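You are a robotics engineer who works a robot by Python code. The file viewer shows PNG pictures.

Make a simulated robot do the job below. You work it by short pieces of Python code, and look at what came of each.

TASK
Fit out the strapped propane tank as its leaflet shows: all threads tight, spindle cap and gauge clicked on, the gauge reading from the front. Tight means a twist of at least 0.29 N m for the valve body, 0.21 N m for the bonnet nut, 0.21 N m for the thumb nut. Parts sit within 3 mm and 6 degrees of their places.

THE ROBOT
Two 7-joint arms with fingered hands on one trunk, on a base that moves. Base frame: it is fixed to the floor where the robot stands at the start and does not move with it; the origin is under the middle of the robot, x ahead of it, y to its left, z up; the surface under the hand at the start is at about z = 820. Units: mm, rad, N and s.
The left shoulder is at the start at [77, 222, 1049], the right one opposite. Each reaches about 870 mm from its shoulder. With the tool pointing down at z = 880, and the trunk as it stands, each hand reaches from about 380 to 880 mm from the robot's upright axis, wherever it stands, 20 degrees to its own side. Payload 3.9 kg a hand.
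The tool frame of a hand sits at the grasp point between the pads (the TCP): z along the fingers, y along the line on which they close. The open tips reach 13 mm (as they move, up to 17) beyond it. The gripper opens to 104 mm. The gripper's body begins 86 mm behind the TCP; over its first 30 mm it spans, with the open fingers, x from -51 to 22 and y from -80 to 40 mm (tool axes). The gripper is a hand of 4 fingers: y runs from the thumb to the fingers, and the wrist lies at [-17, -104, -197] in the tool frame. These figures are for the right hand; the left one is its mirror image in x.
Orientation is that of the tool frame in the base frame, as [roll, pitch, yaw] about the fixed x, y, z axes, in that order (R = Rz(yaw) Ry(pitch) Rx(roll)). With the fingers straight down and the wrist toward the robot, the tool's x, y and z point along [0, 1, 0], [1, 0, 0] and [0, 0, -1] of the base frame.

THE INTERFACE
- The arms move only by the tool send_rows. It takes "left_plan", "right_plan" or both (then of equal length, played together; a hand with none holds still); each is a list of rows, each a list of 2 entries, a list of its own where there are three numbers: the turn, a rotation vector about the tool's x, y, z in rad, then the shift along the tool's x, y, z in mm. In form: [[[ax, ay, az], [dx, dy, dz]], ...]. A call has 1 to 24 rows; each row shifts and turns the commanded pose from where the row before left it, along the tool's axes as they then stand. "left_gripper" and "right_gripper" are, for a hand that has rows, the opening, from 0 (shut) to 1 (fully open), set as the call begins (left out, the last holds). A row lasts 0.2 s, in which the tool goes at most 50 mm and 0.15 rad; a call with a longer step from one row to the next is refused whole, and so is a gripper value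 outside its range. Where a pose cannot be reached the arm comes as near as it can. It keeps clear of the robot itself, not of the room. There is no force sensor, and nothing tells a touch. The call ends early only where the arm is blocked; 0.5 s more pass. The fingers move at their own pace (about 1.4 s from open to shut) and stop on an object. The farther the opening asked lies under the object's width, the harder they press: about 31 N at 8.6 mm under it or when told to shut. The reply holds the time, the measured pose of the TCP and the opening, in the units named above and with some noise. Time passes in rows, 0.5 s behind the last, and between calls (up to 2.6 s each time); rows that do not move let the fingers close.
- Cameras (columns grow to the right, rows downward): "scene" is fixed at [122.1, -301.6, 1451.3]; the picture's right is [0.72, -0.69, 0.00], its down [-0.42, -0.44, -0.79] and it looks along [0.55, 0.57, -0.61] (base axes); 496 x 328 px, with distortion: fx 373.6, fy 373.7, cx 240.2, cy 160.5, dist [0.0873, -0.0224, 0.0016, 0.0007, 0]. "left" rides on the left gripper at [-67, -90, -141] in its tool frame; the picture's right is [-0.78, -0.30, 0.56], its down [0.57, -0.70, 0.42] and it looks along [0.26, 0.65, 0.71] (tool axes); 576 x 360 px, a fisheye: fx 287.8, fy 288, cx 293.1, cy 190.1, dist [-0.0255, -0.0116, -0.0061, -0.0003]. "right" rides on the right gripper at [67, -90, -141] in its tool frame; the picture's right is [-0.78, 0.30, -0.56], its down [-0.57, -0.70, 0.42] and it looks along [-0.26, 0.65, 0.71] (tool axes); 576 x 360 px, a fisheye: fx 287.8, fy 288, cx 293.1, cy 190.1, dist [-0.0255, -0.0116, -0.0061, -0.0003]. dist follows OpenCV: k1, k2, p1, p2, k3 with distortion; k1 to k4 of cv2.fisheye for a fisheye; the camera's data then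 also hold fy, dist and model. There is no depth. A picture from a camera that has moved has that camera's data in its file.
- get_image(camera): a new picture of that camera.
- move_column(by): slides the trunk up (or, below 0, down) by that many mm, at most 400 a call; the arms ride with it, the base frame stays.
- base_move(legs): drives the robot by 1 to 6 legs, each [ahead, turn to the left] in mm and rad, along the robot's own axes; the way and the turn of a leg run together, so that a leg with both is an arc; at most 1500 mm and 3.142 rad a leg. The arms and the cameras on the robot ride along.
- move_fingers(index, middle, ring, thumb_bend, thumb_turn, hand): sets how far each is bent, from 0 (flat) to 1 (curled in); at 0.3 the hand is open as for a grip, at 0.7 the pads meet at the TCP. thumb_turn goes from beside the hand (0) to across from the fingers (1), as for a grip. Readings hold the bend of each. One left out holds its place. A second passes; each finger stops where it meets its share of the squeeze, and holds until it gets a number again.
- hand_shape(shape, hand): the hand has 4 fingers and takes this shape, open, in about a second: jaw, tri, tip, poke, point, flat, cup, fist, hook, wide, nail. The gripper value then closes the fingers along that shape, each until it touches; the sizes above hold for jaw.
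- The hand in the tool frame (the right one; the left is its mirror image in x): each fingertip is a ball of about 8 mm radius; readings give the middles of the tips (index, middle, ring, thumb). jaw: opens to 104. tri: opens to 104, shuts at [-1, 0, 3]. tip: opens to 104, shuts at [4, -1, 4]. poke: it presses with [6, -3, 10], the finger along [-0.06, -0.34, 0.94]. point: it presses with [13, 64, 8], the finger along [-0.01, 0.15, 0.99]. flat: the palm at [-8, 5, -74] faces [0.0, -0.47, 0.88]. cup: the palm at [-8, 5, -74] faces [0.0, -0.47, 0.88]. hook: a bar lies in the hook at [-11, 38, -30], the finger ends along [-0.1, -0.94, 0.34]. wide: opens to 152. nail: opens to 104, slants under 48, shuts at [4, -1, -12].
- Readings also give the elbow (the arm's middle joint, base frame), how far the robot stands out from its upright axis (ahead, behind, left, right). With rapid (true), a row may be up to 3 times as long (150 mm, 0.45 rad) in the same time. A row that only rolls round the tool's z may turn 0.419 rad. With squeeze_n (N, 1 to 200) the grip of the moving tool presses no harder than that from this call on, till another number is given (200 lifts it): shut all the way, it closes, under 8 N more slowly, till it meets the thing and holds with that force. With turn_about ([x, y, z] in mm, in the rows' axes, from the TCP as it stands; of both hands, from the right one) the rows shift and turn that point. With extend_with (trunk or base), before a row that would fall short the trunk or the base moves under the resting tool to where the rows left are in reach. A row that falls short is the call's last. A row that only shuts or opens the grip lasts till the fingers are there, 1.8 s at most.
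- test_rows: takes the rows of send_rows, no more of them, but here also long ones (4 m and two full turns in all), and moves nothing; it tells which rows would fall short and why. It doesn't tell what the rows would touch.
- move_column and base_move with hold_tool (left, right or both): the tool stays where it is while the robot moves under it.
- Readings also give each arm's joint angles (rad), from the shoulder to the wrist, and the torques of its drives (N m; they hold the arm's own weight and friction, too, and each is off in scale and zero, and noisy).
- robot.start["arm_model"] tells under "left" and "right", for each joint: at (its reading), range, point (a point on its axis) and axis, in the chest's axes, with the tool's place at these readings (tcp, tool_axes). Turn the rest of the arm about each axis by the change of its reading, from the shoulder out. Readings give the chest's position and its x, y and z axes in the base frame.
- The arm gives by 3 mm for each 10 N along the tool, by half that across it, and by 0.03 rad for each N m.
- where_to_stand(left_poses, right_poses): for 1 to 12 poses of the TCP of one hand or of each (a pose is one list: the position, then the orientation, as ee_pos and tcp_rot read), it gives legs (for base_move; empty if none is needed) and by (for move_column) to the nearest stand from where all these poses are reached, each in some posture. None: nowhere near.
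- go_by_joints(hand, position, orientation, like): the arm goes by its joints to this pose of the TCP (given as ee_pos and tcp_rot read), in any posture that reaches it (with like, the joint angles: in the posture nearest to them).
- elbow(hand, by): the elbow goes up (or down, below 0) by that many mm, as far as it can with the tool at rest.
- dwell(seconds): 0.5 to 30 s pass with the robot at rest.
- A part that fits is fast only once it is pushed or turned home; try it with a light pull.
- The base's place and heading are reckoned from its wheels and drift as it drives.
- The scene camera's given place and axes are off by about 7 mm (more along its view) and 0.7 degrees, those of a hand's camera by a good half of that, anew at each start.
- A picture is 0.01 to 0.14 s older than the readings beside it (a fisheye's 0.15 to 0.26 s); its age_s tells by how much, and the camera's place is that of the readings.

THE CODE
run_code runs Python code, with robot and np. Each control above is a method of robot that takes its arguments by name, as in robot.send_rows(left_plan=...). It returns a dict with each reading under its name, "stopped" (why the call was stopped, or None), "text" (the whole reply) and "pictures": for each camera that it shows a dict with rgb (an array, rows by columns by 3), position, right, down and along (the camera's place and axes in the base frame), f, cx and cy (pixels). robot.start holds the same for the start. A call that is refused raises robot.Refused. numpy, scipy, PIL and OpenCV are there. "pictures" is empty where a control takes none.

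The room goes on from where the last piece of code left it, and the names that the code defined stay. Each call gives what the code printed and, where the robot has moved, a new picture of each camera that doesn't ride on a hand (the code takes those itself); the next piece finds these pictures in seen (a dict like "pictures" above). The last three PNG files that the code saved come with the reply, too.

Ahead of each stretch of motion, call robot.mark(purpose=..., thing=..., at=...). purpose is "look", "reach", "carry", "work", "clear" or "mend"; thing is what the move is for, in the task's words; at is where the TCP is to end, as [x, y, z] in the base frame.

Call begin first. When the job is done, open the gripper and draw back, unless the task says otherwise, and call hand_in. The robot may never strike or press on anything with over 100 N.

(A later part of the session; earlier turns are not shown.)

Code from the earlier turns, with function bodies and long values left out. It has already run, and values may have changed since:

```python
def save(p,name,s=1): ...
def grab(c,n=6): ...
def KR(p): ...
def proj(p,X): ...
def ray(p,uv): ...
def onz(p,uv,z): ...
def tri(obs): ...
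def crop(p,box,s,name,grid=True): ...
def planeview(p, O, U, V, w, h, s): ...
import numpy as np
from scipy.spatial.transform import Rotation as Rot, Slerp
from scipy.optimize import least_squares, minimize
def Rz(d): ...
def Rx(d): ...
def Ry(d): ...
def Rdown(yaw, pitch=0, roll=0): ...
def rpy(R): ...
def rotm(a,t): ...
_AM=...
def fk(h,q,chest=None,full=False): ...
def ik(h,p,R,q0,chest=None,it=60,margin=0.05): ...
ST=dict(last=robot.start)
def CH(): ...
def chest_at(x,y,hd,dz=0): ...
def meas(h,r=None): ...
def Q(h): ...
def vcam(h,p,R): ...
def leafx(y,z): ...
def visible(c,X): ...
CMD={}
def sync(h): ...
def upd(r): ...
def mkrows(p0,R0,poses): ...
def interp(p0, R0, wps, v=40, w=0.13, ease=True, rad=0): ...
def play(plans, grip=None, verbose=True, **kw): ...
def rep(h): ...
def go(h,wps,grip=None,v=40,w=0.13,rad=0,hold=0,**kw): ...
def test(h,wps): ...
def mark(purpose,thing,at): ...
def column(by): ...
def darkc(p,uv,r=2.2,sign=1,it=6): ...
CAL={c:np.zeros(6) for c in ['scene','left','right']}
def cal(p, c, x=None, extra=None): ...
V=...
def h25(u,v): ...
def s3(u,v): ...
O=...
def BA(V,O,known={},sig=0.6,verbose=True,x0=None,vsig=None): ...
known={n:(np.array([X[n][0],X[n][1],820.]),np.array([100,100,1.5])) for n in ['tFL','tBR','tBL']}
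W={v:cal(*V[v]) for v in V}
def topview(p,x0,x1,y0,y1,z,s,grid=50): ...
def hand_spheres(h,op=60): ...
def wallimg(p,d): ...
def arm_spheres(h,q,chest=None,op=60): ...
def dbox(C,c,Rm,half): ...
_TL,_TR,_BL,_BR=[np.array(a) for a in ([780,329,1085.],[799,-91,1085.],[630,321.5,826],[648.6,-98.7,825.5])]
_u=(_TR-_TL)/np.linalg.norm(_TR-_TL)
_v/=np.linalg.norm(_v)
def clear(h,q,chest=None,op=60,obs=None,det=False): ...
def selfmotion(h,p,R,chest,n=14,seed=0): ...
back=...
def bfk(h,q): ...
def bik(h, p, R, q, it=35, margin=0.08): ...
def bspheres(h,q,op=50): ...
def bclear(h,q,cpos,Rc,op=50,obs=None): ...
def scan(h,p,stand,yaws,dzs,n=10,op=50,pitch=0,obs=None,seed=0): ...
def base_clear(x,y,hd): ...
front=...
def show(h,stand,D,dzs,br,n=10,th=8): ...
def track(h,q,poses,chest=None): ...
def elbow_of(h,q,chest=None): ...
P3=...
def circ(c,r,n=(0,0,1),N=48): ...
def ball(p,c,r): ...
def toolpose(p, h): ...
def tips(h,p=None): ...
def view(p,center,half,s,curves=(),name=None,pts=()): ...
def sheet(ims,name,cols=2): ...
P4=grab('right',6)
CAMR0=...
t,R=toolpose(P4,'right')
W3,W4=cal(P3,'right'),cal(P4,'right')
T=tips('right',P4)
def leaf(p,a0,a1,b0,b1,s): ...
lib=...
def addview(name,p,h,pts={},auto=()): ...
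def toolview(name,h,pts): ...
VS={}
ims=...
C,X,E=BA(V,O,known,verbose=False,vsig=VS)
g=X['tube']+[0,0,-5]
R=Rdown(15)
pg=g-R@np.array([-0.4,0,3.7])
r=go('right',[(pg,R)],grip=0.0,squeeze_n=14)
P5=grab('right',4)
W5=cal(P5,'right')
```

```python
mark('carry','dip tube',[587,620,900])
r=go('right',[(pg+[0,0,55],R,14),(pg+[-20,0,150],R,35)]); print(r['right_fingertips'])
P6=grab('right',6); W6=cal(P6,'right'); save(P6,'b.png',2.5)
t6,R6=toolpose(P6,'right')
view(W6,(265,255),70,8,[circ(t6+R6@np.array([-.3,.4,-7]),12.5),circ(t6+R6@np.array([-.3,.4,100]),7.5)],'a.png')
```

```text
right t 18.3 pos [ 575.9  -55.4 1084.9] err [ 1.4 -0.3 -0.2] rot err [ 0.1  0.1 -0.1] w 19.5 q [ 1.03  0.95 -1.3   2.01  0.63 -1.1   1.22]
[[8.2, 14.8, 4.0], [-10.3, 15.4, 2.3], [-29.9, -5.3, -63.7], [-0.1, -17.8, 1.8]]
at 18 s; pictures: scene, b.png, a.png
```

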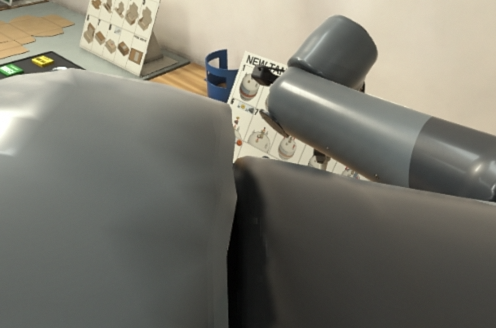

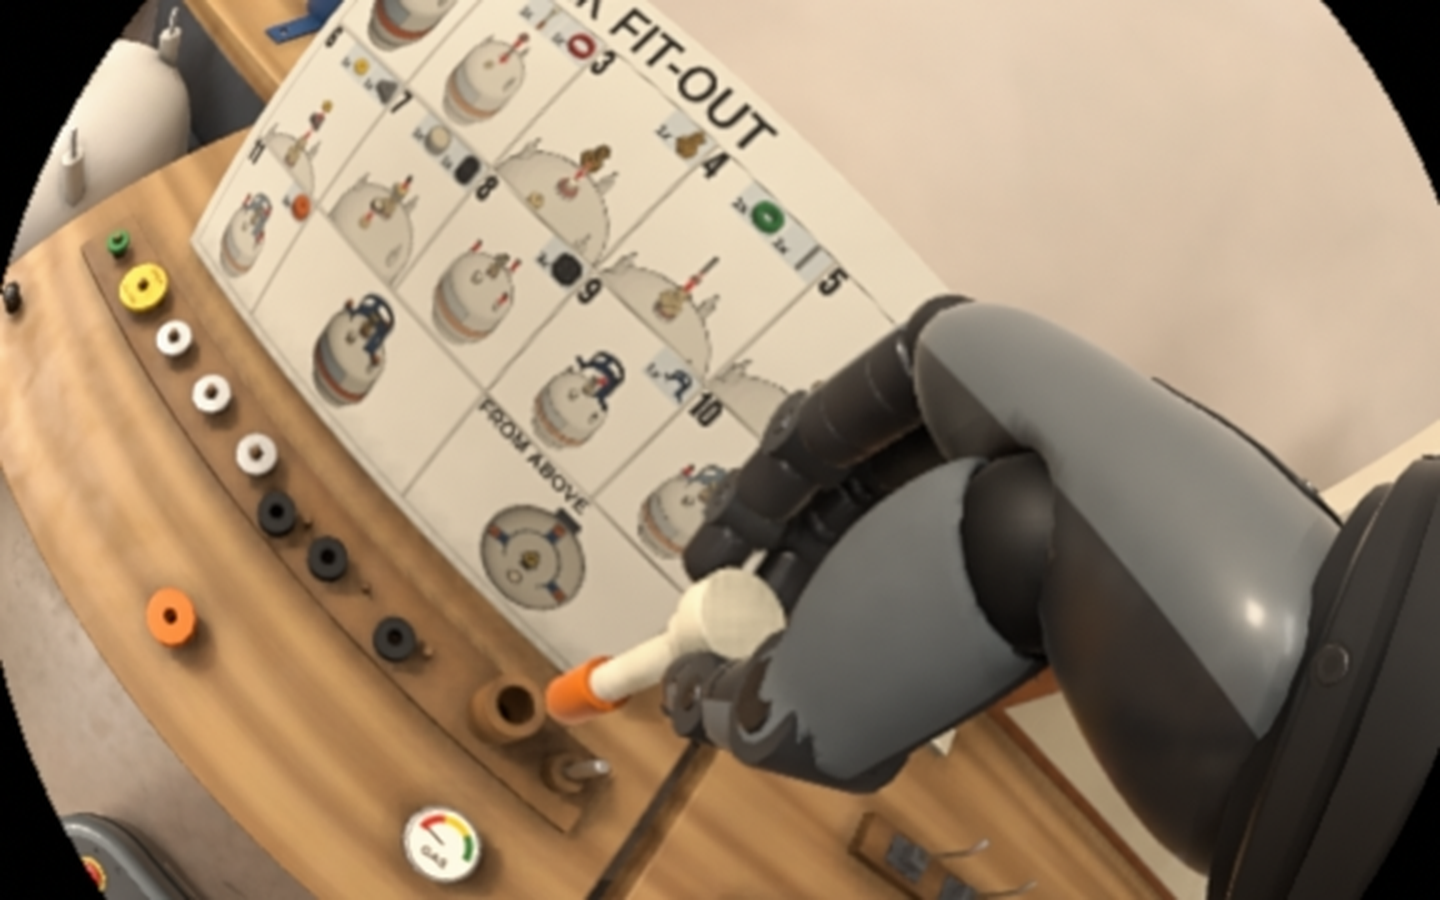

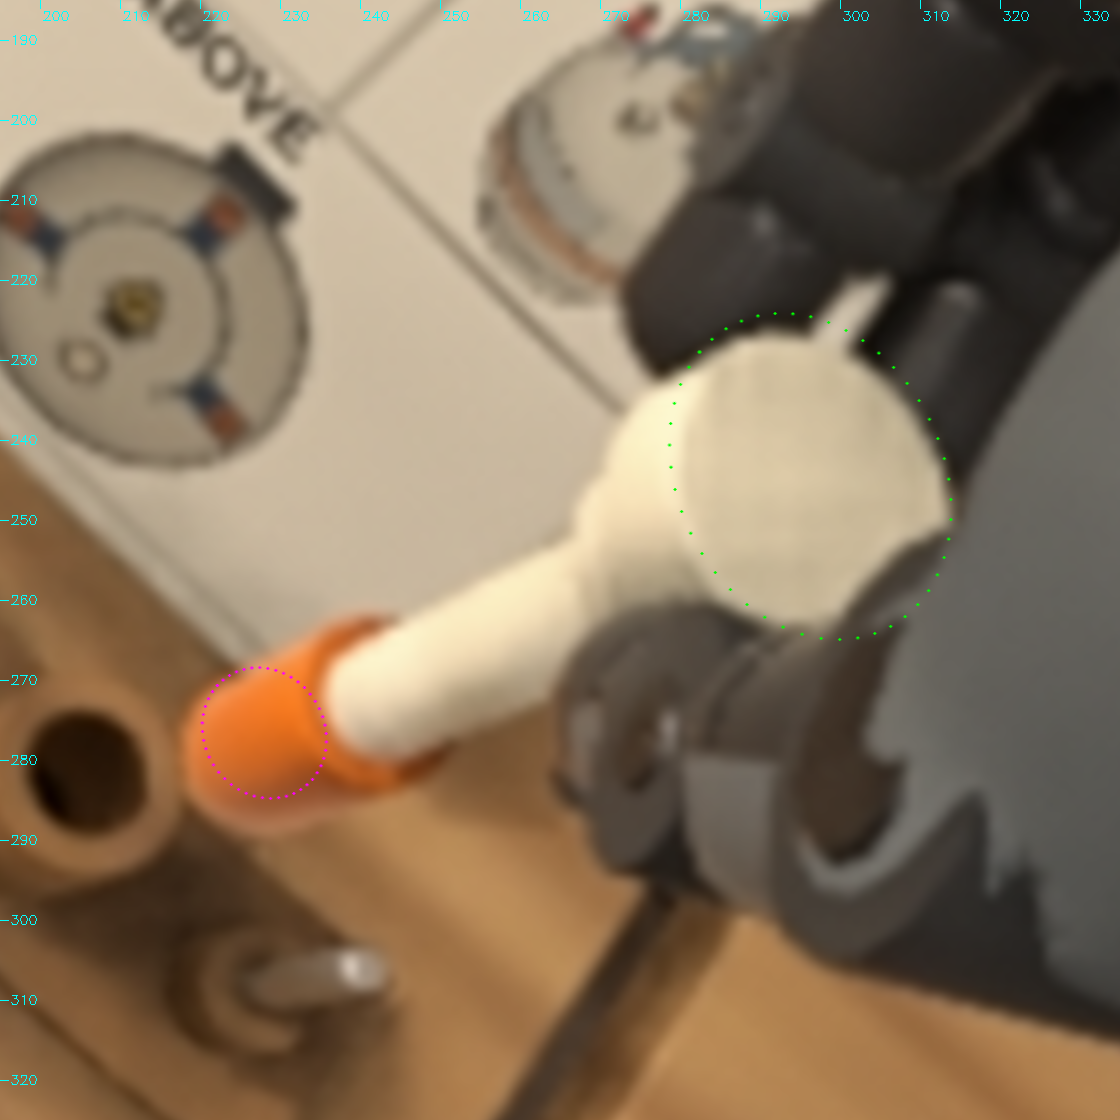

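```python
lib=r'''
def swivel(h,q,chest,by,n=8):
    p,R=fk(h,q,chest); z0=elbow_of(h,q,chest)[2]
    for k in range(60):
        pp,RR,pts,axs=fk(h,q,chest,True); J=np.vstack([np.cross(axs,pp-pts).T/200,axs.T]); nv=np.linalg.svd(J)[2][-1]
        dz=(elbow_of(h,q+nv*0.01,chest)[2]-pts[3][2])/0.01; rem=z0+by-pts[3][2]
        if abs(rem)<2 or abs(dz)<10: break
        q2,e=ik(h,p,R,q+nv*np.clip(rem/dz,-.08,.08),chest)
        if e>2e-3: break
        q=q2
    return q
def sim(h,q,start,wps,chest=None,op=50,obs=None,rad=0,show=True,tag=''):
    chest=chest or CH(); ps=interp(*start,wps,rad=rad); tr=track(h,q,ps,chest); m=_AM[h]
    qs=np.array([a for a,e in tr]); e=max(e for a,e in tr); lim=np.minimum(qs-m['rng'][:,0],m['rng'][:,1]-qs)
    cl=bclear(h,qs,chest[0],chest[1],op,obs); i=cl.argmin()
    if show: print(tag,'err %.3f'%e,'lim %.2f(j%d)'%(lim.min(),lim.min(0).argmin()+1),'clear %d at %d/%d'%(cl.min(),i+1,len(cl)),clear(h,qs[i],chest,op,obs,True),'q',qs[-1].round(2),'elb',elbow_of(h,qs[-1],chest).round(),'dq %.2f'%np.abs(np.diff(np.vstack([q,qs]),axis=0)).max())
    return qs[-1],ps[-1]
'''
open('lib10.py','w').write(lib); exec(lib)
for dz in (200,260,330):
    ch=chest_at(243,224,43,dz); q=Q('right'); st=fk('right',q,ch); print('dz',dz)
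    qn,sn=sim('right',q,st,[([586,621,1000],Rdown(75)),([586,621,880],None)],ch,tag='neck')
    for n,yaw,roll in [('ring',75,10),('ring',60,10),('ring',-45,0),('valve',60,0),('bonnet',95,0),('wheel',75,0),('n3',90,0),('n2',65,0)]:
        p=np.array(back[n],float); R=Rdown(yaw,0,roll)
        sim('right',qn,sn,[([620,600,1000],None),([850,430,1130],None),([p[0]-20 if n=='ring' else p[0],p[1],1130],R),(p,R)],ch,tag=n)
    for n,yaw in [('spindle',60),('gauge',90),('n1',100),('s1',110),('w1',110),('green',100),('cap',100)]:
        p=np.array(front[n],float); R=Rdown(yaw)
        sim('right',qn,sn,[([586,600,950],None),([p[0],p[1],950],R),(p,R)],ch,tag=n)
```

```text
dz 200
neck err 0.000 lim 0.45(j4) clear 28 at 8/8 {'leaf': (28, 5)} q [ 1.    0.67 -1.46  1.87  0.47 -0.98  1.14] elb [ 711.  199. 1138.] dq 0.08
ring err 0.000 lim 0.25(j5) clear -13 at 28/28 {'leaf': (26, 9), 'wall': (-14, 18)} q [ 0.71  1.33 -1.21  0.85  2.61 -0.98 -1.32] elb [ 721.   11. 1204.] dq 0.15
ring err 0.000 lim 0.17(j5) clear -15 at 28/28 {'leaf': (36, 11), 'wall': (-15, 31)} q [ 0.71  1.47 -1.31  1.09  2.69 -0.69 -1.1 ] elb [ 712.  -15. 1230.] dq 0.13
ring err 0.000 lim 0.29(j4) clear -27 at 36/36 {'leaf': (-27, 13), 'gusset': (36, 15), 'wall': (7, 22)} q [ 0.74  1.42 -1.41  1.6   0.83 -1.19  2.26] elb [ 716.   -5. 1221.] dq 0.15
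valve err 0.001 lim 0.03(j5) clear 16 at 30/30 {'leaf': (16, 13), 'wall': (27, 30)} q [-0.23  1.63 -0.39  1.3   2.56 -0.63 -1.23] elb [ 647. -101. 1250.] dq 1.43
bonnet err 0.000 lim 0.05(j5) clear -1 at 24/27 {'leaf': (-1, 41), 'gusset': (61, 23)} q [ 0.83  1.72 -1.58  1.56  2.81 -0.67 -1.73] elb [ 688.  -51. 1290.] dq 0.21
wheel err 0.000 lim 0.31(j4) clear 7 at 25/25 {'leaf': (7, 13), 'gusset': (56, 41), 'wall': (53, 30)} q [ 0.72  1.52 -1.28  1.59  2.12 -0.4  -0.75] elb [ 709.  -23. 1245.] dq 0.14
n3 err 0.207 lim 0.03(j3) clear 4 at 28/31 {'leaf': (5, 41)} q [ 1.63  1.95 -2.54  1.53  2.83 -0.7  -1.89] elb [ 648.  -83. 1330.] dq 0.38
n2 err 0.241 lim 0.03(j3) clear 3 at 33/33 {'leaf': (4, 41), 'leafbase': (42, 32)} q [ 1.61  2.09 -2.54  1.49  2.83 -0.56 -1.63] elb [ 615. -110. 1327.] dq 0.30
spindle err 0.525 lim 0.03(j4) clear -72 at 8/23 {} q [-1.05 -0.03  1.04  2.26  1.52 -1.5  -1.29] elb [ 245.  -49. 1090.] dq 0.91
gauge err 0.584 lim 0.03(j4) clear -73 at 8/23 {} q [-1.02 -0.17  0.95  2.26  1.38 -1.78 -1.82] elb [ 231.   -9. 1076.] dq 0.98
n1 err 0.635 lim 0.03(j4) clear -76 at 8/19 {} q [-1.05 -0.37  0.42  2.48  1.   -1.75 -1.77] elb [ 209.   58. 1074.] dq 1.19
s1 err 0.544 lim 0.03(j4) clear -66 at 8/19 {} q [-1.12  0.6   0.29  2.48  1.36 -1.18 -1.36] elb [ 348. -157. 1148.] dq 1.19
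w1 err 0.139 lim 0.03(j3) clear 19 at 15/15 {'leaf': (20, 28), 'leafbase': (19, 28), 'gusset': (68, 18)} q [ 0.5   1.78 -1.69  2.36 -0.39 -0.01  1.02] elb [ 666.  -79. 1286.] dq 1.05
green err 0.128 lim 0.03(j3) clear 29 at 1/13 {'leaf': (30, 5)} q [ 1.24  1.41 -2.29  2.28 -0.51 -0.31  1.6 ] elb [ 731.   26. 1270.] dq 1.02
cap err 0.159 lim 0.03(j4) clear -99 at 9/13 {} q [-0.94 -0.35 -0.63  2.38  0.   -1.36 -1.14] elb [ 220.   89. 1057.] dq 0.97
dz 260
neck err 0.000 lim 0.50(j4) clear 60 at 8/8 {'leaf': (60, 5)} q [ 0.92  0.6  -1.51  1.72  0.36 -0.88  1.17] elb [ 695.  201. 1169.] dq 0.08
ring err 0.001 lim 0.19(j5) clear -16 at 28/28 {'leaf': (26, 9), 'wall': (-16, 17)} q [ 0.74  1.01 -1.18  0.34  2.6  -1.13 -1.49] elb [ 721.   81. 1202.] dq 0.28
ring err 0.000 lim 0.10(j5) clear -15 at 28/28 {'leaf': (45, 11), 'wall': (-15, 31)} q [ 0.68  1.27 -1.32  0.82  2.77 -0.73 -1.24] elb [ 718.   17. 1242.] dq 0.17
ring err 0.000 lim 0.28(j4) clear -21 at 36/36 {'leaf': (-21, 13), 'gusset': (42, 15), 'wall': (7, 22)} q [ 0.74  1.28 -1.53  1.43  0.8  -1.09  2.32] elb [ 721.   19. 1249.] dq 0.17
valve err 0.002 lim 0.03(j3) clear 26 at 30/30 {'leaf': (27, 13), 'wall': (27, 30)} q [ 0.02  1.5  -0.67  1.14  2.6  -0.62 -1.36] elb [ 661.  -83. 1268.] dq 1.91
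bonnet err 0.000 lim 0.03(j5) clear -1 at 24/27 {'leaf': (-1, 41), 'gusset': (61, 23)} q [ 0.65  1.56 -1.45  1.39  2.83 -0.66 -1.82] elb [ 700.  -38. 1303.] dq 0.23
wheel err 0.000 lim 0.35(j4) clear 19 at 25/25 {'leaf': (20, 13), 'gusset': (56, 41), 'wall': (53, 30)} q [ 0.69  1.37 -1.31  1.42  2.22 -0.36 -0.92] elb [ 7.160e+02 -1.000e+00  1.266e+03] dq 0.16
n3 err 0.208 lim 0.03(j3) clear -22 at 29/31 {'leaf': (-23, 41), 'leafbase': (73, 20)} q [-0.05  1.52 -0.72  1.09  2.75 -0.96 -1.95] elb [ 654.  -92. 1271.] dq 1.83
n2 err 0.361 lim 0.03(j3) clear -23 at 32/33 {'leaf': (-23, 41), 'leafbase': (62, 20)} q [-0.34  1.44 -0.38  0.98  2.75 -0.85 -1.73] elb [ 623. -117. 1259.] dq 2.15
spindle err 0.145 lim 0.03(j3) clear 25 at 23/23 {'leaf': (26, 28), 'leafbase': (43, 28)} q [-1.12  1.97 -0.81  1.84 -1.76 -1.02  2.97] elb [ 633.  -98. 1389.] dq 1.03
gauge err 0.114 lim 0.03(j3) clear 61 at 1/23 {'leaf': (62, 5)} q [-0.76  1.8  -1.01  1.79 -2.36 -0.79  2.97] elb [ 615. -124. 1355.] dq 1.98
n1 err 0.252 lim 0.03(j2) clear 53 at 10/19 {} q [-0.82  1.67 -0.58  2.19 -2.42 -0.15  2.92] elb [ 603. -136. 1330.] dq 2.19
s1 err 0.019 lim 0.03(j3) clear 30 at 19/19 {'leaf': (32, 28), 'leafbase': (31, 28)} q [ 1.04  1.82 -2.53  2.36  1.29  0.22 -0.86] elb [ 664.  -76. 1366.] dq 0.77
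w1 err 0.039 lim 0.03(j3) clear 19 at 15/15 {'leaf': (20, 28), 'leafbase': (19, 28), 'gusset': (68, 18)} q [ 0.25  1.58 -1.49  2.18 -0.37 -0.03  0.94] elb [ 668.  -79. 1286.] dq 0.88
green err 0.001 lim 0.03(j4) clear 38 at 13/13 {'leaf': (40, 32), 'leafbase': (39, 32), 'gusset': (78, 14)} q [ 0.84  1.32 -1.97  2.12 -0.48 -0.3   1.46] elb [ 722.   15. 1264.] dq 0.47
cap err 0.033 lim 0.03(j3) clear 45 at 11/13 {} q [ 1.26  0.86 -2.45  2.14 -0.59 -0.7   1.97] elb [ 740.  169. 1267.] dq 0.69
dz 330
neck err 0.000 lim 0.52(j4) clear 90 at 8/8 {} q [ 0.83  0.5  -1.55  1.51  0.25 -0.75  1.2 ] elb [ 670.  206. 1206.] dq 0.12
ring err 0.179 lim 0.13(j5) clear -11 at 26/28 {'leaf': (74, 11), 'wall': (-11, 17)} q [ 0.49  0.79 -0.09  0.43  1.58 -1.16 -1.42] elb [ 690.   76. 1216.] dq 0.77
ring err 0.035 lim 0.04(j5) clear -13 at 27/28 {'leaf': (55, 12), 'wall': (-14, 31)} q [ 0.45  0.79 -0.06  0.46  1.58 -0.99 -1.22] elb [ 684.   68. 1210.] dq 1.19
ring err 0.000 lim 0.33(j4) clear -15 at 36/36 {'leaf': (-15, 13), 'gusset': (48, 15), 'wall': (7, 22)} q [ 0.72  1.08 -1.63  1.16  0.8  -0.96  2.36] elb [ 717.   55. 1273.] dq 0.20
valve err 0.001 lim 0.03(j5) clear 24 at 30/30 {'leaf': (25, 13), 'wall': (27, 30)} q [ 0.1   1.22 -0.59  0.86  2.41 -0.7  -1.43] elb [ 660.  -55. 1266.] dq 1.38
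bonnet err 0.001 lim 0.03(j5) clear -1 at 24/27 {'leaf': (-1, 41), 'gusset': (61, 23)} q [ 0.53  1.33 -1.37  1.13  2.83 -0.69 -1.91] elb [ 703.  -15. 1309.] dq 0.26
wheel err 0.000 lim 0.42(j4) clear 28 at 25/25 {'leaf': (29, 13), 'gusset': (56, 41), 'wall': (53, 30)} q [ 0.61  1.15 -1.25  1.13  2.35 -0.4  -1.16] elb [ 712.   30. 1279.] dq 0.19
n3 err 0.181 lim 0.03(j3) clear 5 at 28/31 {'leaf': (5, 41)} q [ 0.08  1.25 -0.73  0.77  2.6  -1.03 -2.01] elb [ 657.  -60. 1268.] dq 1.84
n2 err 0.334 lim 0.03(j3) clear 15 at 30/33 {'leaf': (15, 41)} q [-0.07  1.17 -0.44  0.61  2.54 -0.97 -1.81] elb [ 634.  -75. 1253.] dq 2.14
spindle err 0.125 lim 0.03(j3) clear 24 at 23/23 {'leaf': (24, 28), 'leafbase': (41, 28)} q [ 0.49  1.6  -2.54  1.61 -1.65 -1.14  2.97] elb [ 666.  -81. 1372.] dq 1.74
gauge err 0.001 lim 0.05(j7) clear 54 at 10/23 {} q [-0.24  1.58 -1.54  1.56 -2.32 -0.8   2.95] elb [ 621. -123. 1353.] dq 0.36
n1 err 0.001 lim 0.08(j4) clear 39 at 10/19 {} q [-0.07  1.51 -1.46  1.92 -2.06 -0.32  2.56] elb [ 637. -106. 1330.] dq 0.41
s1 err 0.001 lim 0.03(j1) clear 30 at 19/19 {'leaf': (32, 28), 'leafbase': (31, 28)} q [-0.88  0.75 -0.04  1.74 -1.51  0.85  1.23] elb [ 418. -153. 1241.] dq 0.77
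w1 err 0.001 lim 0.16(j4) clear 19 at 15/15 {'leaf': (20, 28), 'leafbase': (19, 28), 'gusset': (68, 18)} q [ 0.13  1.37 -1.41  1.96 -0.3  -0.01  0.79] elb [ 656.  -74. 1292.] dq 0.17
green err 0.000 lim 0.18(j4) clear 38 at 13/13 {'leaf': (40, 32), 'leafbase': (39, 32)} q [ 0.38  1.16 -1.55  1.93 -0.22 -0.27  0.98] elb [ 678.  -15. 1251.] dq 0.15
cap err 0.000 lim 0.13(j4) clear 45 at 10/13 {} q [ 0.4   0.97 -1.69  1.95 -0.38 -0.51  1.13] elb [ 667.   19. 1209.] dq 0.15
at 18 s; pictures: none, as the robot has not moved
```

```python
lib=r'''
def search(h,p,stand,dz,yaws,rolls=(0,),pitches=(0,),up=(0,0,300),n=1500,op=50,obs=None,seed=0,top=3,qref=None,clmax=40,steps=5,verbose=True):
    rng=np.random.default_rng(seed); m=_AM[h]
    cp,Rc=chest_at(*stand,dz) if stand is not None else CH()
    par=np.c_[rng.choice(yaws,n),rng.choice(pitches,n),rng.choice(rolls,n)]
    cache={}; RR=np.array([cache.setdefault(tuple(a),None) if cache.get(tuple(a)) is not None else cache.__setitem__(tuple(a),Rc.T@Rdown(*a)) or cache[tuple(a)] for a in par])
    q0=rng.uniform([-.5,0,-2.3,.4,-1.8,-1.8,-1],[1.8,2,0,2.3,1.8,1.8,2.8],(n,7))
    if h=='left': q0*=[1,1,-1,1,1,1,1]; q0[:,4]=rng.uniform(-2,2.5,n); q0[:,6]=rng.uniform(-2.5,2.5,n)
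    p=np.array(p,float); q,e=bik(h,np.tile((p-cp)@Rc,(n,1)),RR,q0); ok=e<3e-3; q,RR,par=q[ok],RR[ok],par[ok]
    if not len(q): 
        print('  none'); return []
    qa=q.copy(); cl=np.full(len(q),999.); lim=cl.copy(); s6=cl.copy(); er=np.zeros(len(q)); dq=er.copy()
    for k in range(steps+1):
        if k:
            qq,e=bik(h,np.tile((p+np.array(up)*k/steps-cp)@Rc,(len(q),1)),RR,q,it=8,margin=0.03); er=np.maximum(er,e); dq=np.maximum(dq,np.abs(qq-q).max(1)); q=qq
        cl=np.minimum(cl,bclear(h,q,cp,Rc,op,obs)); lim=np.minimum(lim,np.minimum(q-m['rng'][:,0],m['rng'][:,1]-q).min(1)); s6=np.minimum(s6,np.abs(q[:,5]))
    sc=np.minimum(cl,clmax)+40*np.minimum(lim,.4)+30*np.minimum(s6,.5)-1000*(er>3e-3)-10*dq-0.2*(np.abs(par[:,1])+np.abs(par[:,2]))
    if qref is not None: sc-=4*np.abs(q-qref).max(1)+1.5*np.abs(q-qref).sum(1)
    out=[]
    for i in np.argsort(-sc)[:top]:
        out.append((par[i],qa[i],q[i]))
        if verbose: print('  ',par[i],'cl %d lim %.2f q6 %.2f dq %.2f er %.3f'%(cl[i],lim[i],s6[i],dq[i],er[i]),'low',qa[i].round(2),'up',q[i].round(2))
    return out
'''
open('lib11.py','w').write(lib); exec(lib)
_hs=hand_spheres
def hand_spheres(h,op=60):
    c,r=_hs(h,op); c=c.copy(); s=1 if h=='right' else -1
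    c[8]=(s*-30,-6,-55);c[9]=(s*-32,12,-42);c[10]=(s*-34,32,-48)   # ring finger curled (tri, tip, nail)
    return c,r
qref=np.array([0.92,0.6,-1.51,1.72,0.36,-0.88,1.17])
for stand in [(243,224,43),(270,180,32)]:
  for dz in (260,):
    print(stand,dz,round(base_clear(*stand)))
    for n,p in back.items():
        print(n); search('right',p,stand,dz,np.arange(-75,136,15),(-10,0,10) if n=='ring' else (0,),up=(-30 if n=='ring' else 0,0,300),top=2,qref=qref)
    for n in ['spindle','gauge']:
        print(n); search('right',front[n],stand,dz,np.arange(-75,136,15),up=(0,0,150),top=1,qref=qref)
```

```text
(243, 224, 43) 260 28
ring
   [ 90   0 -10] cl 14 lim 0.48 q6 0.66 dq 0.23 er 0.000 low [ 0.81  1.32 -1.97  0.96  0.45  0.71  0.7 ] up [ 1.48  2.01 -1.96  1.46 -0.49  0.93  1.51]
   [-60   0   0] cl 10 lim 0.37 q6 0.99 dq 0.20 er 0.000 low [ 1.2   1.15 -2.18  1.35  1.25 -0.99  2.56] up [ 1.84  1.76 -2.1   1.94  1.27 -1.6   2.28]
valve
   [-60   0   0] cl 47 lim 0.49 q6 1.00 dq 0.15 er 0.000 low [ 0.68  1.51 -1.44  1.25 -2.03  1.   -1.08] up [ 0.97  2.08 -1.21  1.61 -1.81  1.44 -1.46]
   [-60   0   0] cl 48 lim 0.49 q6 0.98 dq 0.15 er 0.000 low [ 0.76  1.51 -1.55  1.24 -2.    0.98 -1.07] up [ 1.09  2.07 -1.31  1.61 -1.84  1.45 -1.46]
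bonnet
   [120   0   0] cl 8 lim 0.55 q6 0.98 dq 0.16 er 0.000 low [ 0.79  1.43 -1.94  1.12 -0.02  0.98  0.66] up [ 1.29  2.01 -1.76  1.48 -0.52  1.37  1.22]
   [120   0   0] cl 8 lim 0.55 q6 0.97 dq 0.16 er 0.000 low [ 0.82  1.42 -1.98  1.12  0.01  0.97  0.64] up [ 1.34  2.01 -1.82  1.48 -0.53  1.37  1.22]
wheel
   [90  0  0] cl 38 lim 0.41 q6 0.62 dq 0.18 er 0.000 low [ 0.74  1.3  -1.31  1.23  2.45 -0.62 -1.36] up [ 1.16  1.84 -1.27  1.7   2.33 -0.96 -0.88]
   [90  0  0] cl 37 lim 0.42 q6 0.62 dq 0.18 er 0.000 low [ 0.73  1.3  -1.3   1.23  2.44 -0.62 -1.35] up [ 1.14  1.84 -1.25  1.7   2.33 -0.96 -0.88]
n3
   [120   0   0] cl 0 lim 0.42 q6 1.27 dq 0.22 er 0.000 low [ 0.59  1.4  -2.06  0.77  0.23  1.29  0.37] up [ 1.1   2.1  -1.83  1.2  -0.41  1.59  0.84]
   [120   0   0] cl 0 lim 0.42 q6 1.27 dq 0.22 er 0.000 low [ 0.57  1.4  -2.02  0.77  0.2   1.29  0.38] up [ 1.06  2.1  -1.79  1.21 -0.4   1.59  0.84]
n2
   [75  0  0] cl 40 lim 0.28 q6 1.00 dq 0.22 er 0.000 low [ 0.16  1.51 -1.62  0.9   0.55  1.02  0.69] up [ 0.2   2.29 -1.52  1.38  0.37  1.23  0.97]
   [75  0  0] cl 40 lim 0.28 q6 1.00 dq 0.22 er 0.000 low [ 0.15  1.51 -1.61  0.89  0.54  1.02  0.7 ] up [ 0.19  2.29 -1.51  1.38  0.38  1.23  0.96]
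spindle
   [105   0   0] cl 54 lim 0.07 q6 0.86 dq 0.10 er 0.000 low [ 0.01  2.01 -1.91  1.94  0.59  0.86 -0.32] up [-0.07  2.5  -1.9   2.15  0.37  1.09 -0.18]
gauge
   [105   0   0] cl 70 lim 0.17 q6 0.73 dq 0.11 er 0.000 low [ 0.06  1.86 -2.05  2.07  0.87  0.73 -0.69] up [-0.07  2.4  -2.05  2.34  0.46  0.89 -0.46]
(270, 180, 32) 260 32
ring
   [-60   0   0] cl 7 lim 0.37 q6 1.08 dq 0.22 er 0.000 low [ 1.32  0.79 -2.19  1.22  1.34 -1.08  2.55] up [ 1.95  1.3  -2.15  1.84  1.47 -1.54  2.4 ]
   [-60   0  10] cl 18 lim 0.38 q6 1.15 dq 0.21 er 0.000 low [ 1.09  0.92 -1.65  1.02 -2.15  1.15 -0.81] up [ 1.53  1.43 -1.54  1.63 -1.96  1.63 -0.98]
valve
   [-60   0   0] cl 48 lim 0.38 q6 1.14 dq 0.15 er 0.000 low [ 1.04  1.24 -1.68  1.24 -2.07  1.14 -0.99] up [ 1.48  1.71 -1.52  1.63 -1.92  1.63 -1.33]
   [-60   0   0] cl 48 lim 0.45 q6 1.01 dq 0.15 er 0.000 low [ 1.26  1.18 -2.06  1.22 -1.89  1.01 -0.93] up [ 1.86  1.69 -1.97  1.62 -1.86  1.55 -1.3 ]
bonnet
   [105   0   0] cl 13 lim 0.47 q6 0.74 dq 0.16 er 0.000 low [ 0.73  1.3  -1.29  1.45  2.3  -0.74 -1.5 ] up [ 1.09  1.81 -1.12  1.87  2.4  -1.11 -1.12]
   [105   0   0] cl 13 lim 0.46 q6 0.73 dq 0.16 er 0.000 low [ 0.77  1.3  -1.34  1.45  2.34 -0.73 -1.52] up [ 1.15  1.82 -1.19  1.87  2.4  -1.1  -1.12]
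wheel
   [90  0  0] cl 28 lim 0.64 q6 0.58 dq 0.19 er 0.000 low [ 0.97  1.01 -1.45  1.21  2.22 -0.58 -1.12] up [ 1.47  1.48 -1.48  1.69  2.2  -0.9  -0.69]
   [-75   0   0] cl 37 lim 0.34 q6 1.30 dq 0.24 er 0.000 low [ 1.33  0.44 -2.23  0.59 -1.33  1.3  -0.82] up [ 1.96  0.88 -2.2   1.17 -1.32  1.64 -0.85]
n3
   [105   0   0] cl 16 lim 0.56 q6 0.98 dq 0.17 er 0.000 low [ 0.6   1.42 -1.62  1.07 -0.18  0.98  0.79] up [ 0.93  2.01 -1.44  1.48 -0.45  1.31  1.26]
   [105   0   0] cl 16 lim 0.56 q6 0.98 dq 0.17 er 0.000 low [ 0.59  1.41 -1.6   1.07 -0.19  0.98  0.8 ] up [ 0.92  2.01 -1.42  1.48 -0.45  1.31  1.25]
n2
   [75  0  0] cl 46 lim 0.39 q6 0.76 dq 0.17 er 0.000 low [ 0.57  1.54 -1.78  1.19  0.33  0.76  0.78] up [ 0.88  2.17 -1.57  1.52 -0.25  1.07  1.42]
   [75  0  0] cl 46 lim 0.39 q6 0.76 dq 0.17 er 0.000 low [ 0.54  1.54 -1.74  1.18  0.3   0.76  0.8 ] up [ 0.83  2.18 -1.53  1.52 -0.23  1.06  1.41]
spindle
   [135   0   0] cl 48 lim 0.03 q6 0.72 dq 0.10 er 0.000 low [ 0.52  2.01 -1.98  1.97 -0.39  0.72  0.19] up [ 0.55  2.53 -1.8   2.21 -0.54  1.05  0.33]
gauge
   [135   0   0] cl 59 lim 0.09 q6 0.41 dq 0.13 er 0.000 low [ 0.28  1.87 -1.92  2.1  -0.23  0.41 -0.03] up [ 0.27  2.48 -1.85  2.42 -0.45  0.7   0.11]
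at 18 s; pictures: none, as the robot has not moved
```

```python
def drive(legs,**kw):
    b0=np.array(ST['last']['robot x, y, heading']); r=upd(robot.base_move(legs=legs,**kw)); b1=np.array(r['robot x, y, heading'])
    Rr_=Rz(np.degrees(b1[2]-b0[2]))
    for h in CMD: CMD[h]=(Rr_@(CMD[h][0]-[b0[0],b0[1],0])+[b1[0],b1[1],0],Rr_@CMD[h][1]); rep(h)
    print(b1,r['chest position'],r['stopped']); return r
print(base_clear(255,205,39))
r=drive([[0,0.682],[324,0]])
P7={c:grab(c,5) for c in ['left','right']}
save(P7['left'],'a.png',2); save(P7['right'],'b.png',2.5)
```

```text
32.815662390644036
left t 22.8 pos [ 369.   796.6 1396.7] err [ 3.1  5.  -0.7] rot err [-0.1  0.1 -0. ] w 103.6 q [ 0.36  1.19  0.51  2.17  1.32 -1.94  0.5 ]
right t 22.8 pos [ 742.6  511.  1083.4] err [ 0.8  3.8 -1.7] rot err [-0.   0.3 -0.1] w 18.6 q [ 1.03  0.95 -1.3   2.01  0.63 -1.1   1.22]
[259.    196.9     0.668] [257.6, 199.3, 1377.2] None
at 23 s; pictures: scene, a.png, b.png
```

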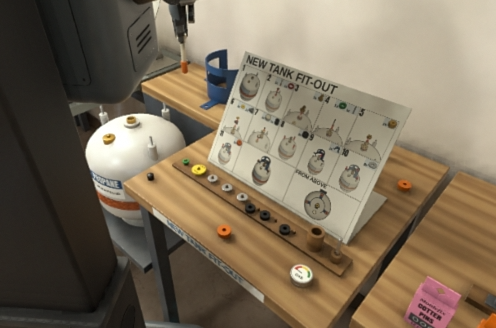

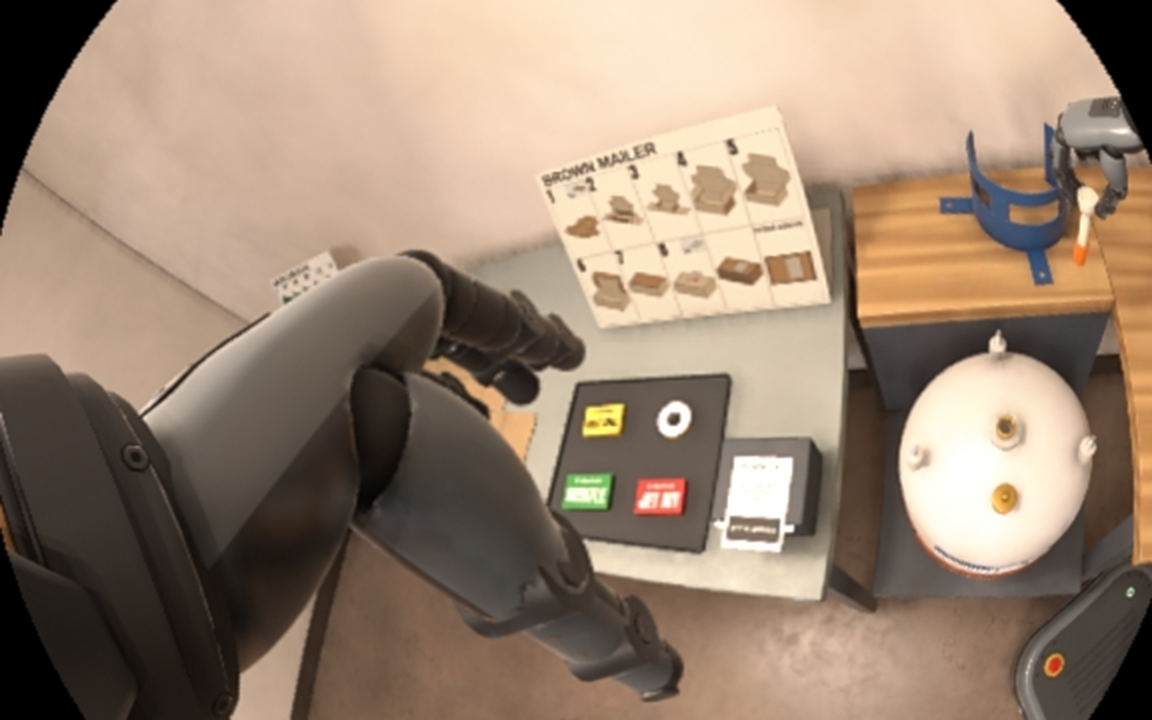

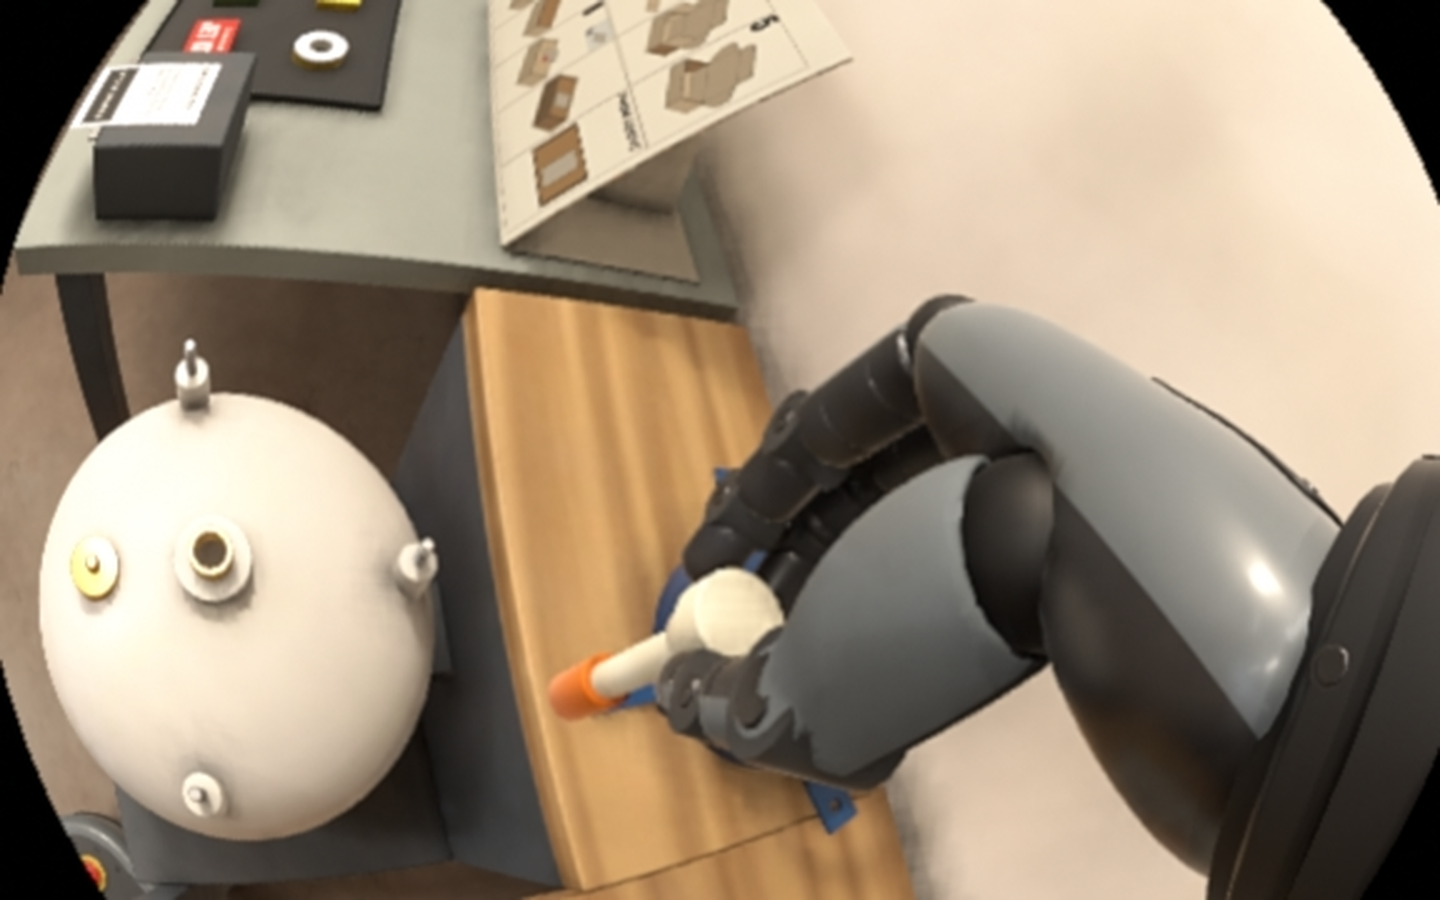

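```python
lib=r'''
GRP={}; CURG=[0]; GT={}
def gmove(p,g):
    # planar correction (dx,dy,deg) about the tank
    Rg=Rz(g[2]); c=np.array([586,621,0.]); q=dict(p); q['position']=Rg@(p['position']-c)+c+[g[0],g[1],0]
    for k in ('right','down','along'): q[k]=Rg@p[k]
    return q
def Wv(v,C=None,E_=None,G=None):
    C=C or CAL; E_=E if E_ is None else E_; G=GT if G is None else G
    p=cal(V[v][0],V[v][1],C[V[v][1]],E_.get(v)); g=GRP.get(v,0)
    return gmove(p,G[g]) if g!=CURG[0] and g in G else p
def BA(sig=0.5,names=None):
    global X,E
    from scipy.sparse import lil_matrix
    cams=['scene','left','right']; vs=[v for v in V if V[v][1]!='scene' and any(v in O[n] for n in O)]; ns=[n for n in O if len(O[n])>=2 or n in known]
    gs=sorted({GRP.get(v,0) for v in V if v[0]!='T'}-{CURG[0]})
    for v in V:
        if v[0]=='T': GRP[v]=CURG[0]
    X0=[X[n] if n in X else known[n][0] if n in known else tri([(Wv(v),O[n][v]) for v in O[n]])[0] for n in ns]
    x=np.r_[np.concatenate([CAL[c] for c in cams]),np.ravel([E.get(v,np.zeros(6)) for v in vs]),np.ravel([GT.get(g,np.zeros(3)) for g in gs]),np.ravel(X0)]
    o1=18+6*len(vs); o2=o1+3*len(gs)
    byv={v:[i for i,n in enumerate(ns) if v in O[n]] for v in V}; uv={v:np.array([O[ns[i]][v] for i in byv[v]]) for v in V}
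    def un(x): return {c:x[6*i:6*i+6] for i,c in enumerate(cams)},{v:x[18+6*i:24+6*i] for i,v in enumerate(vs)},{g:x[o1+3*i:o1+3*i+3] for i,g in enumerate(gs)},x[o2:].reshape(-1,3)
    def rv(v,C,E_,G,X_):
        dd=(proj(Wv(v,C,E_,G),X_[byv[v]])-uv[v]).ravel()/sig; return np.sign(dd)*np.sqrt(4*(np.sqrt(1+dd**2/2)-1))
    def pri(C,E_,G,X_):
        return np.concatenate([C['scene']/[.7,.7,.7,7,7,12],C['left']/[.45,.45,.45,4,4,6],C['right']/[.45,.45,.45,4,4,6]]+[E_[v]/np.array(VS.get(v,[.09]*3+[.7]*3)) for v in vs]+[G[g]/[30,30,3] for g in gs]+[(X_[ns.index(n)]-known[n][0])/known[n][1] for n in known])
    av=[v for v in V if byv[v]]
    def f(x):
        a=un(x); return np.concatenate([pri(*a)]+[rv(v,*a) for v in av])
    def jac(x):
        a=un(x); r0=pri(*a); J0=np.zeros((len(r0),len(x)))
        for j in range(len(x)):
            y=x.copy(); y[j]+=1e-4; J0[:,j]=(pri(*un(y))-r0)/1e-4
        Js=[J0]
        for v in av:
            r0=rv(v,*a); J=np.zeros((len(r0),len(x))); ci=cams.index(V[v][1]); g=GRP.get(v,0)
            idx=list(range(6*ci,6*ci+6))+(list(range(o1+3*gs.index(g),o1+3*gs.index(g)+3)) if g in gs else [])
            for j in idx:
                y=x.copy(); y[j]+=1e-4; J[:,j]=(rv(v,*un(y))-r0)/1e-4
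            if v in vs: J[:,18+6*vs.index(v):24+6*vs.index(v)]=J[:,6*ci:6*ci+6]
            for k in range(3):
                y=x.copy(); y[o2+k::3]+=1e-4; d=(rv(v,*un(y))-r0)/1e-4
                for m_,i in enumerate(byv[v]): J[2*m_:2*m_+2,o2+3*i+k]=d[2*m_:2*m_+2]
            Js.append(J)
        return np.vstack(Js)
    s=least_squares(f,x,jac,max_nfev=25); C,E,G,X_=un(s.x); CAL.update(C); GT.update(G); X=dict(zip(ns,X_))
    sd=np.sqrt(np.diag(np.linalg.inv(s.jac.T@s.jac)))
    for i,c in enumerate(cams): print(c,C[c].round(2),sd[6*i:6*i+6].round(2))
    print({g:G[g].round(2) for g in G})
    for n in names or []: print(n,X[n].round(1),{v:(proj(Wv(v),X[n])[0]-O[n][v]).round(1).tolist() for v in O[n]})
def addview(name,p,h,pts={}):
    V[name]=(p,h); GRP[name]=CURG[0]
    for n,uv in pts.items(): O.setdefault(n,{})[name]=tuple(uv)
'''
open('lib12.py','w').write(lib); exec(lib)
CURG[0]=1
W7={c:cal(P7[c],c) for c in P7}
pts=['neck','gpin','stR','stL','stB','footF']
sheet([view(W7['right'],X[n],20,9,pts=[X[n]]) for n in pts[:5]+['footR']]+[view(W7['left'],X[n],15,12,pts=[X[n]]) for n in pts],'a.png',4)
for h in ['left','right']: print(toolpose(P7[h],h)[0].round(1),meas(h)[0],CMD[h][0].round(1))
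```

```text
[ 367.3  796.5 1396.1] [ 369.   796.6 1396.7] [ 365.9  791.6 1397.4]
[ 743.5  512.7 1082.9] [ 742.6  511.  1083.4] [ 741.8  507.2 1085.1]
at 23 s; pictures: a.png
```

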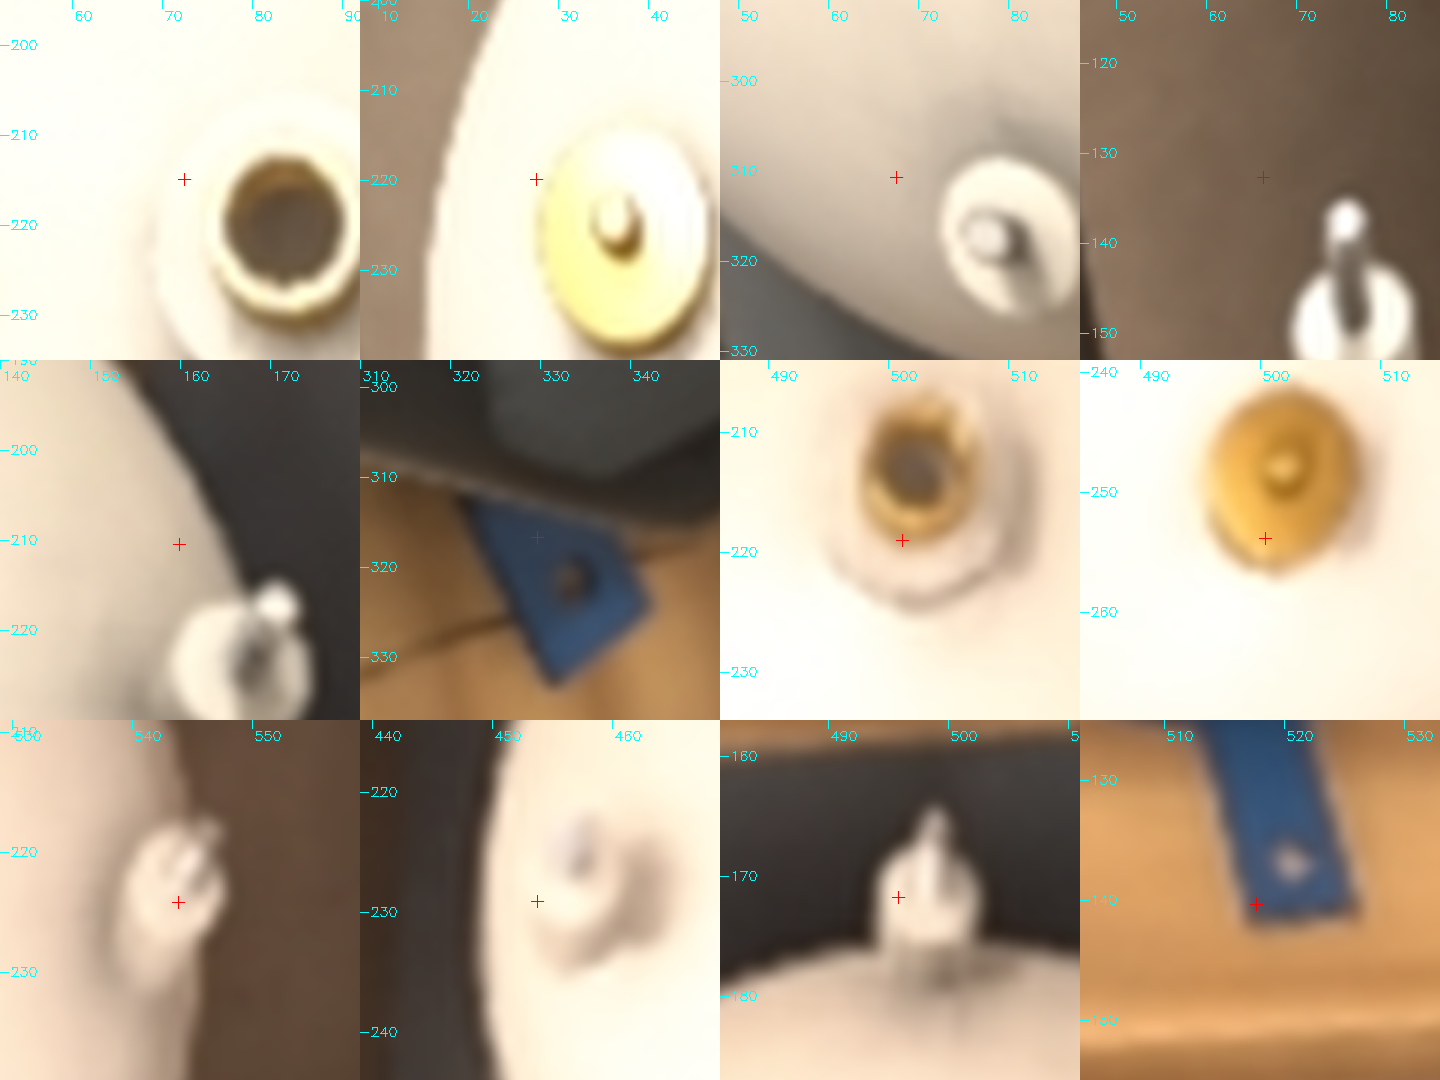

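```python
def h2(u,v): return (u/2-0.25,v/2-0.25)
addview('R7',P7['right'],'right',{'neck':(83.5,219.5),'gpin':(36.2,223.7),'stR':(77.7,317.3),'stL':(75.5,137.4),'stB':(170.7,217.3),'footR':(333.5,321.3),'ltFR':h25(18,248),'shFL':h25(476,288)})
addview('L7',P7['left'],'left',{'neck':(502.6,212.7),'gpin':(501.9,247.9),'stR':(546.3,218.3),'stL':(457.5,223.2),'stB':(498.9,165.6),'footF':(520.6,137),'ltFR':h2(822,598),'shFL':h2(859,318)})
for v in list(VS):
    if v[0]!='T': VS.pop(v)
BA(names=['neck','gpin','stR','stL','stB','footF','footR','ltFR','shFL','lTL','lTR','ring','valve'])
wl=cal(P7['left'],'left')
view(wl,(275,185),35,12,[ball(wl,c,7.5) for c in tips('left',P7['left'])[[0,1]]],'a.png')
```

```text
scene [-0.61  1.23  0.67  4.79  2.09  4.97] [0.19 0.19 0.17 2.75 3.13 2.49]
left [ 0.28  0.32  0.12  1.2   0.73 -4.06] [0.18 0.16 0.17 2.05 1.92 2.38]
right [-0.28  0.32 -0.17  0.99 -0.56  5.23] [0.17 0.15 0.14 0.7  0.76 2.16]
{0: array([15.04, -6.99, -0.83])}
neck [602.6 614.3 841.7] {'S': [-0.2, 0.2], 'L1': [-0.4, -0.3], 'R7': [0.1, -0.1], 'L7': [0.4, 0.3]}
gpin [521.1 612.5 820.5] {'S': [-0.2, 0.5], 'L0': [-0.3, 0.2], 'L1': [-0.0, -0.1], 'R7': [0.2, 0.0], 'L7': [0.4, -0.1]}
stR [584.4 487.7 844. ] {'S': [0.1, 0.3], 'L0': [0.2, -0.5], 'R3': [-0.0, -0.5], 'R7': [-0.1, -0.2], 'L7': [-0.0, 0.5]}
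stL [576.5 737.8 846.4] {'S': [0.2, -0.1], 'L0': [0.1, 0.1], 'R7': [-0.3, 0.1], 'L7': [-0.3, -0.5]}
stB [730.6 619.1 843.1] {'S': [0.5, -0.3], 'L1': [0.4, 0.2], 'R1': [-0.3, -0.4], 'R3': [0.4, -0.0], 'R7': [0.0, -0.1], 'L7': [-0.0, 1.0]}
footF [835.9 534.1 824.4] {'S': [0.0, -0.4], 'L1': [0.0, -0.1], 'R1': [-0.8, 0.3], 'R3': [0.1, 0.6], 'L7': [-0.2, -0.4]}
footR [994.3 419.3 824.7] {'L0': [-0.1, 0.4], 'L1': [0.2, 0.7], 'R1': [-0.1, -0.4], 'R2': [0.2, 0.9], 'R7': [0.9, 0.1]}
ltFR [385.8 839.4 814.2] {'R7': [-0.3, 0.1], 'L7': [-0.2, -0.3]}
shFL [781.5 828.7 817. ] {'R7': [-0.2, 0.1], 'L7': [-0.1, -0.3]}
lTL [ 790.7  318.  1084.9] {'S': [0.1, -0.1], 'L0': [0.1, 0.2], 'L1': [-0.1, -0.3], 'R1': [-0.3, 0.0]}
lTR [ 803.  -101.4 1085.7] {'R0': [0.5, 0.1], 'L1': [-0.4, -0.2], 'R1': [-0.3, 0.4], 'R2': [-0.2, -0.1], 'R4': [-0.2, 0.0]}
ring [1005.7  139.8  819.1] {'R1': [0.0, 0.0], 'R2': [-0.0, -0.0]}
valve [977.6   8.7 878.4] {'R1': [0.2, 0.3], 'R2': [-0.2, -0.2]}
at 23 s; pictures: a.png
```

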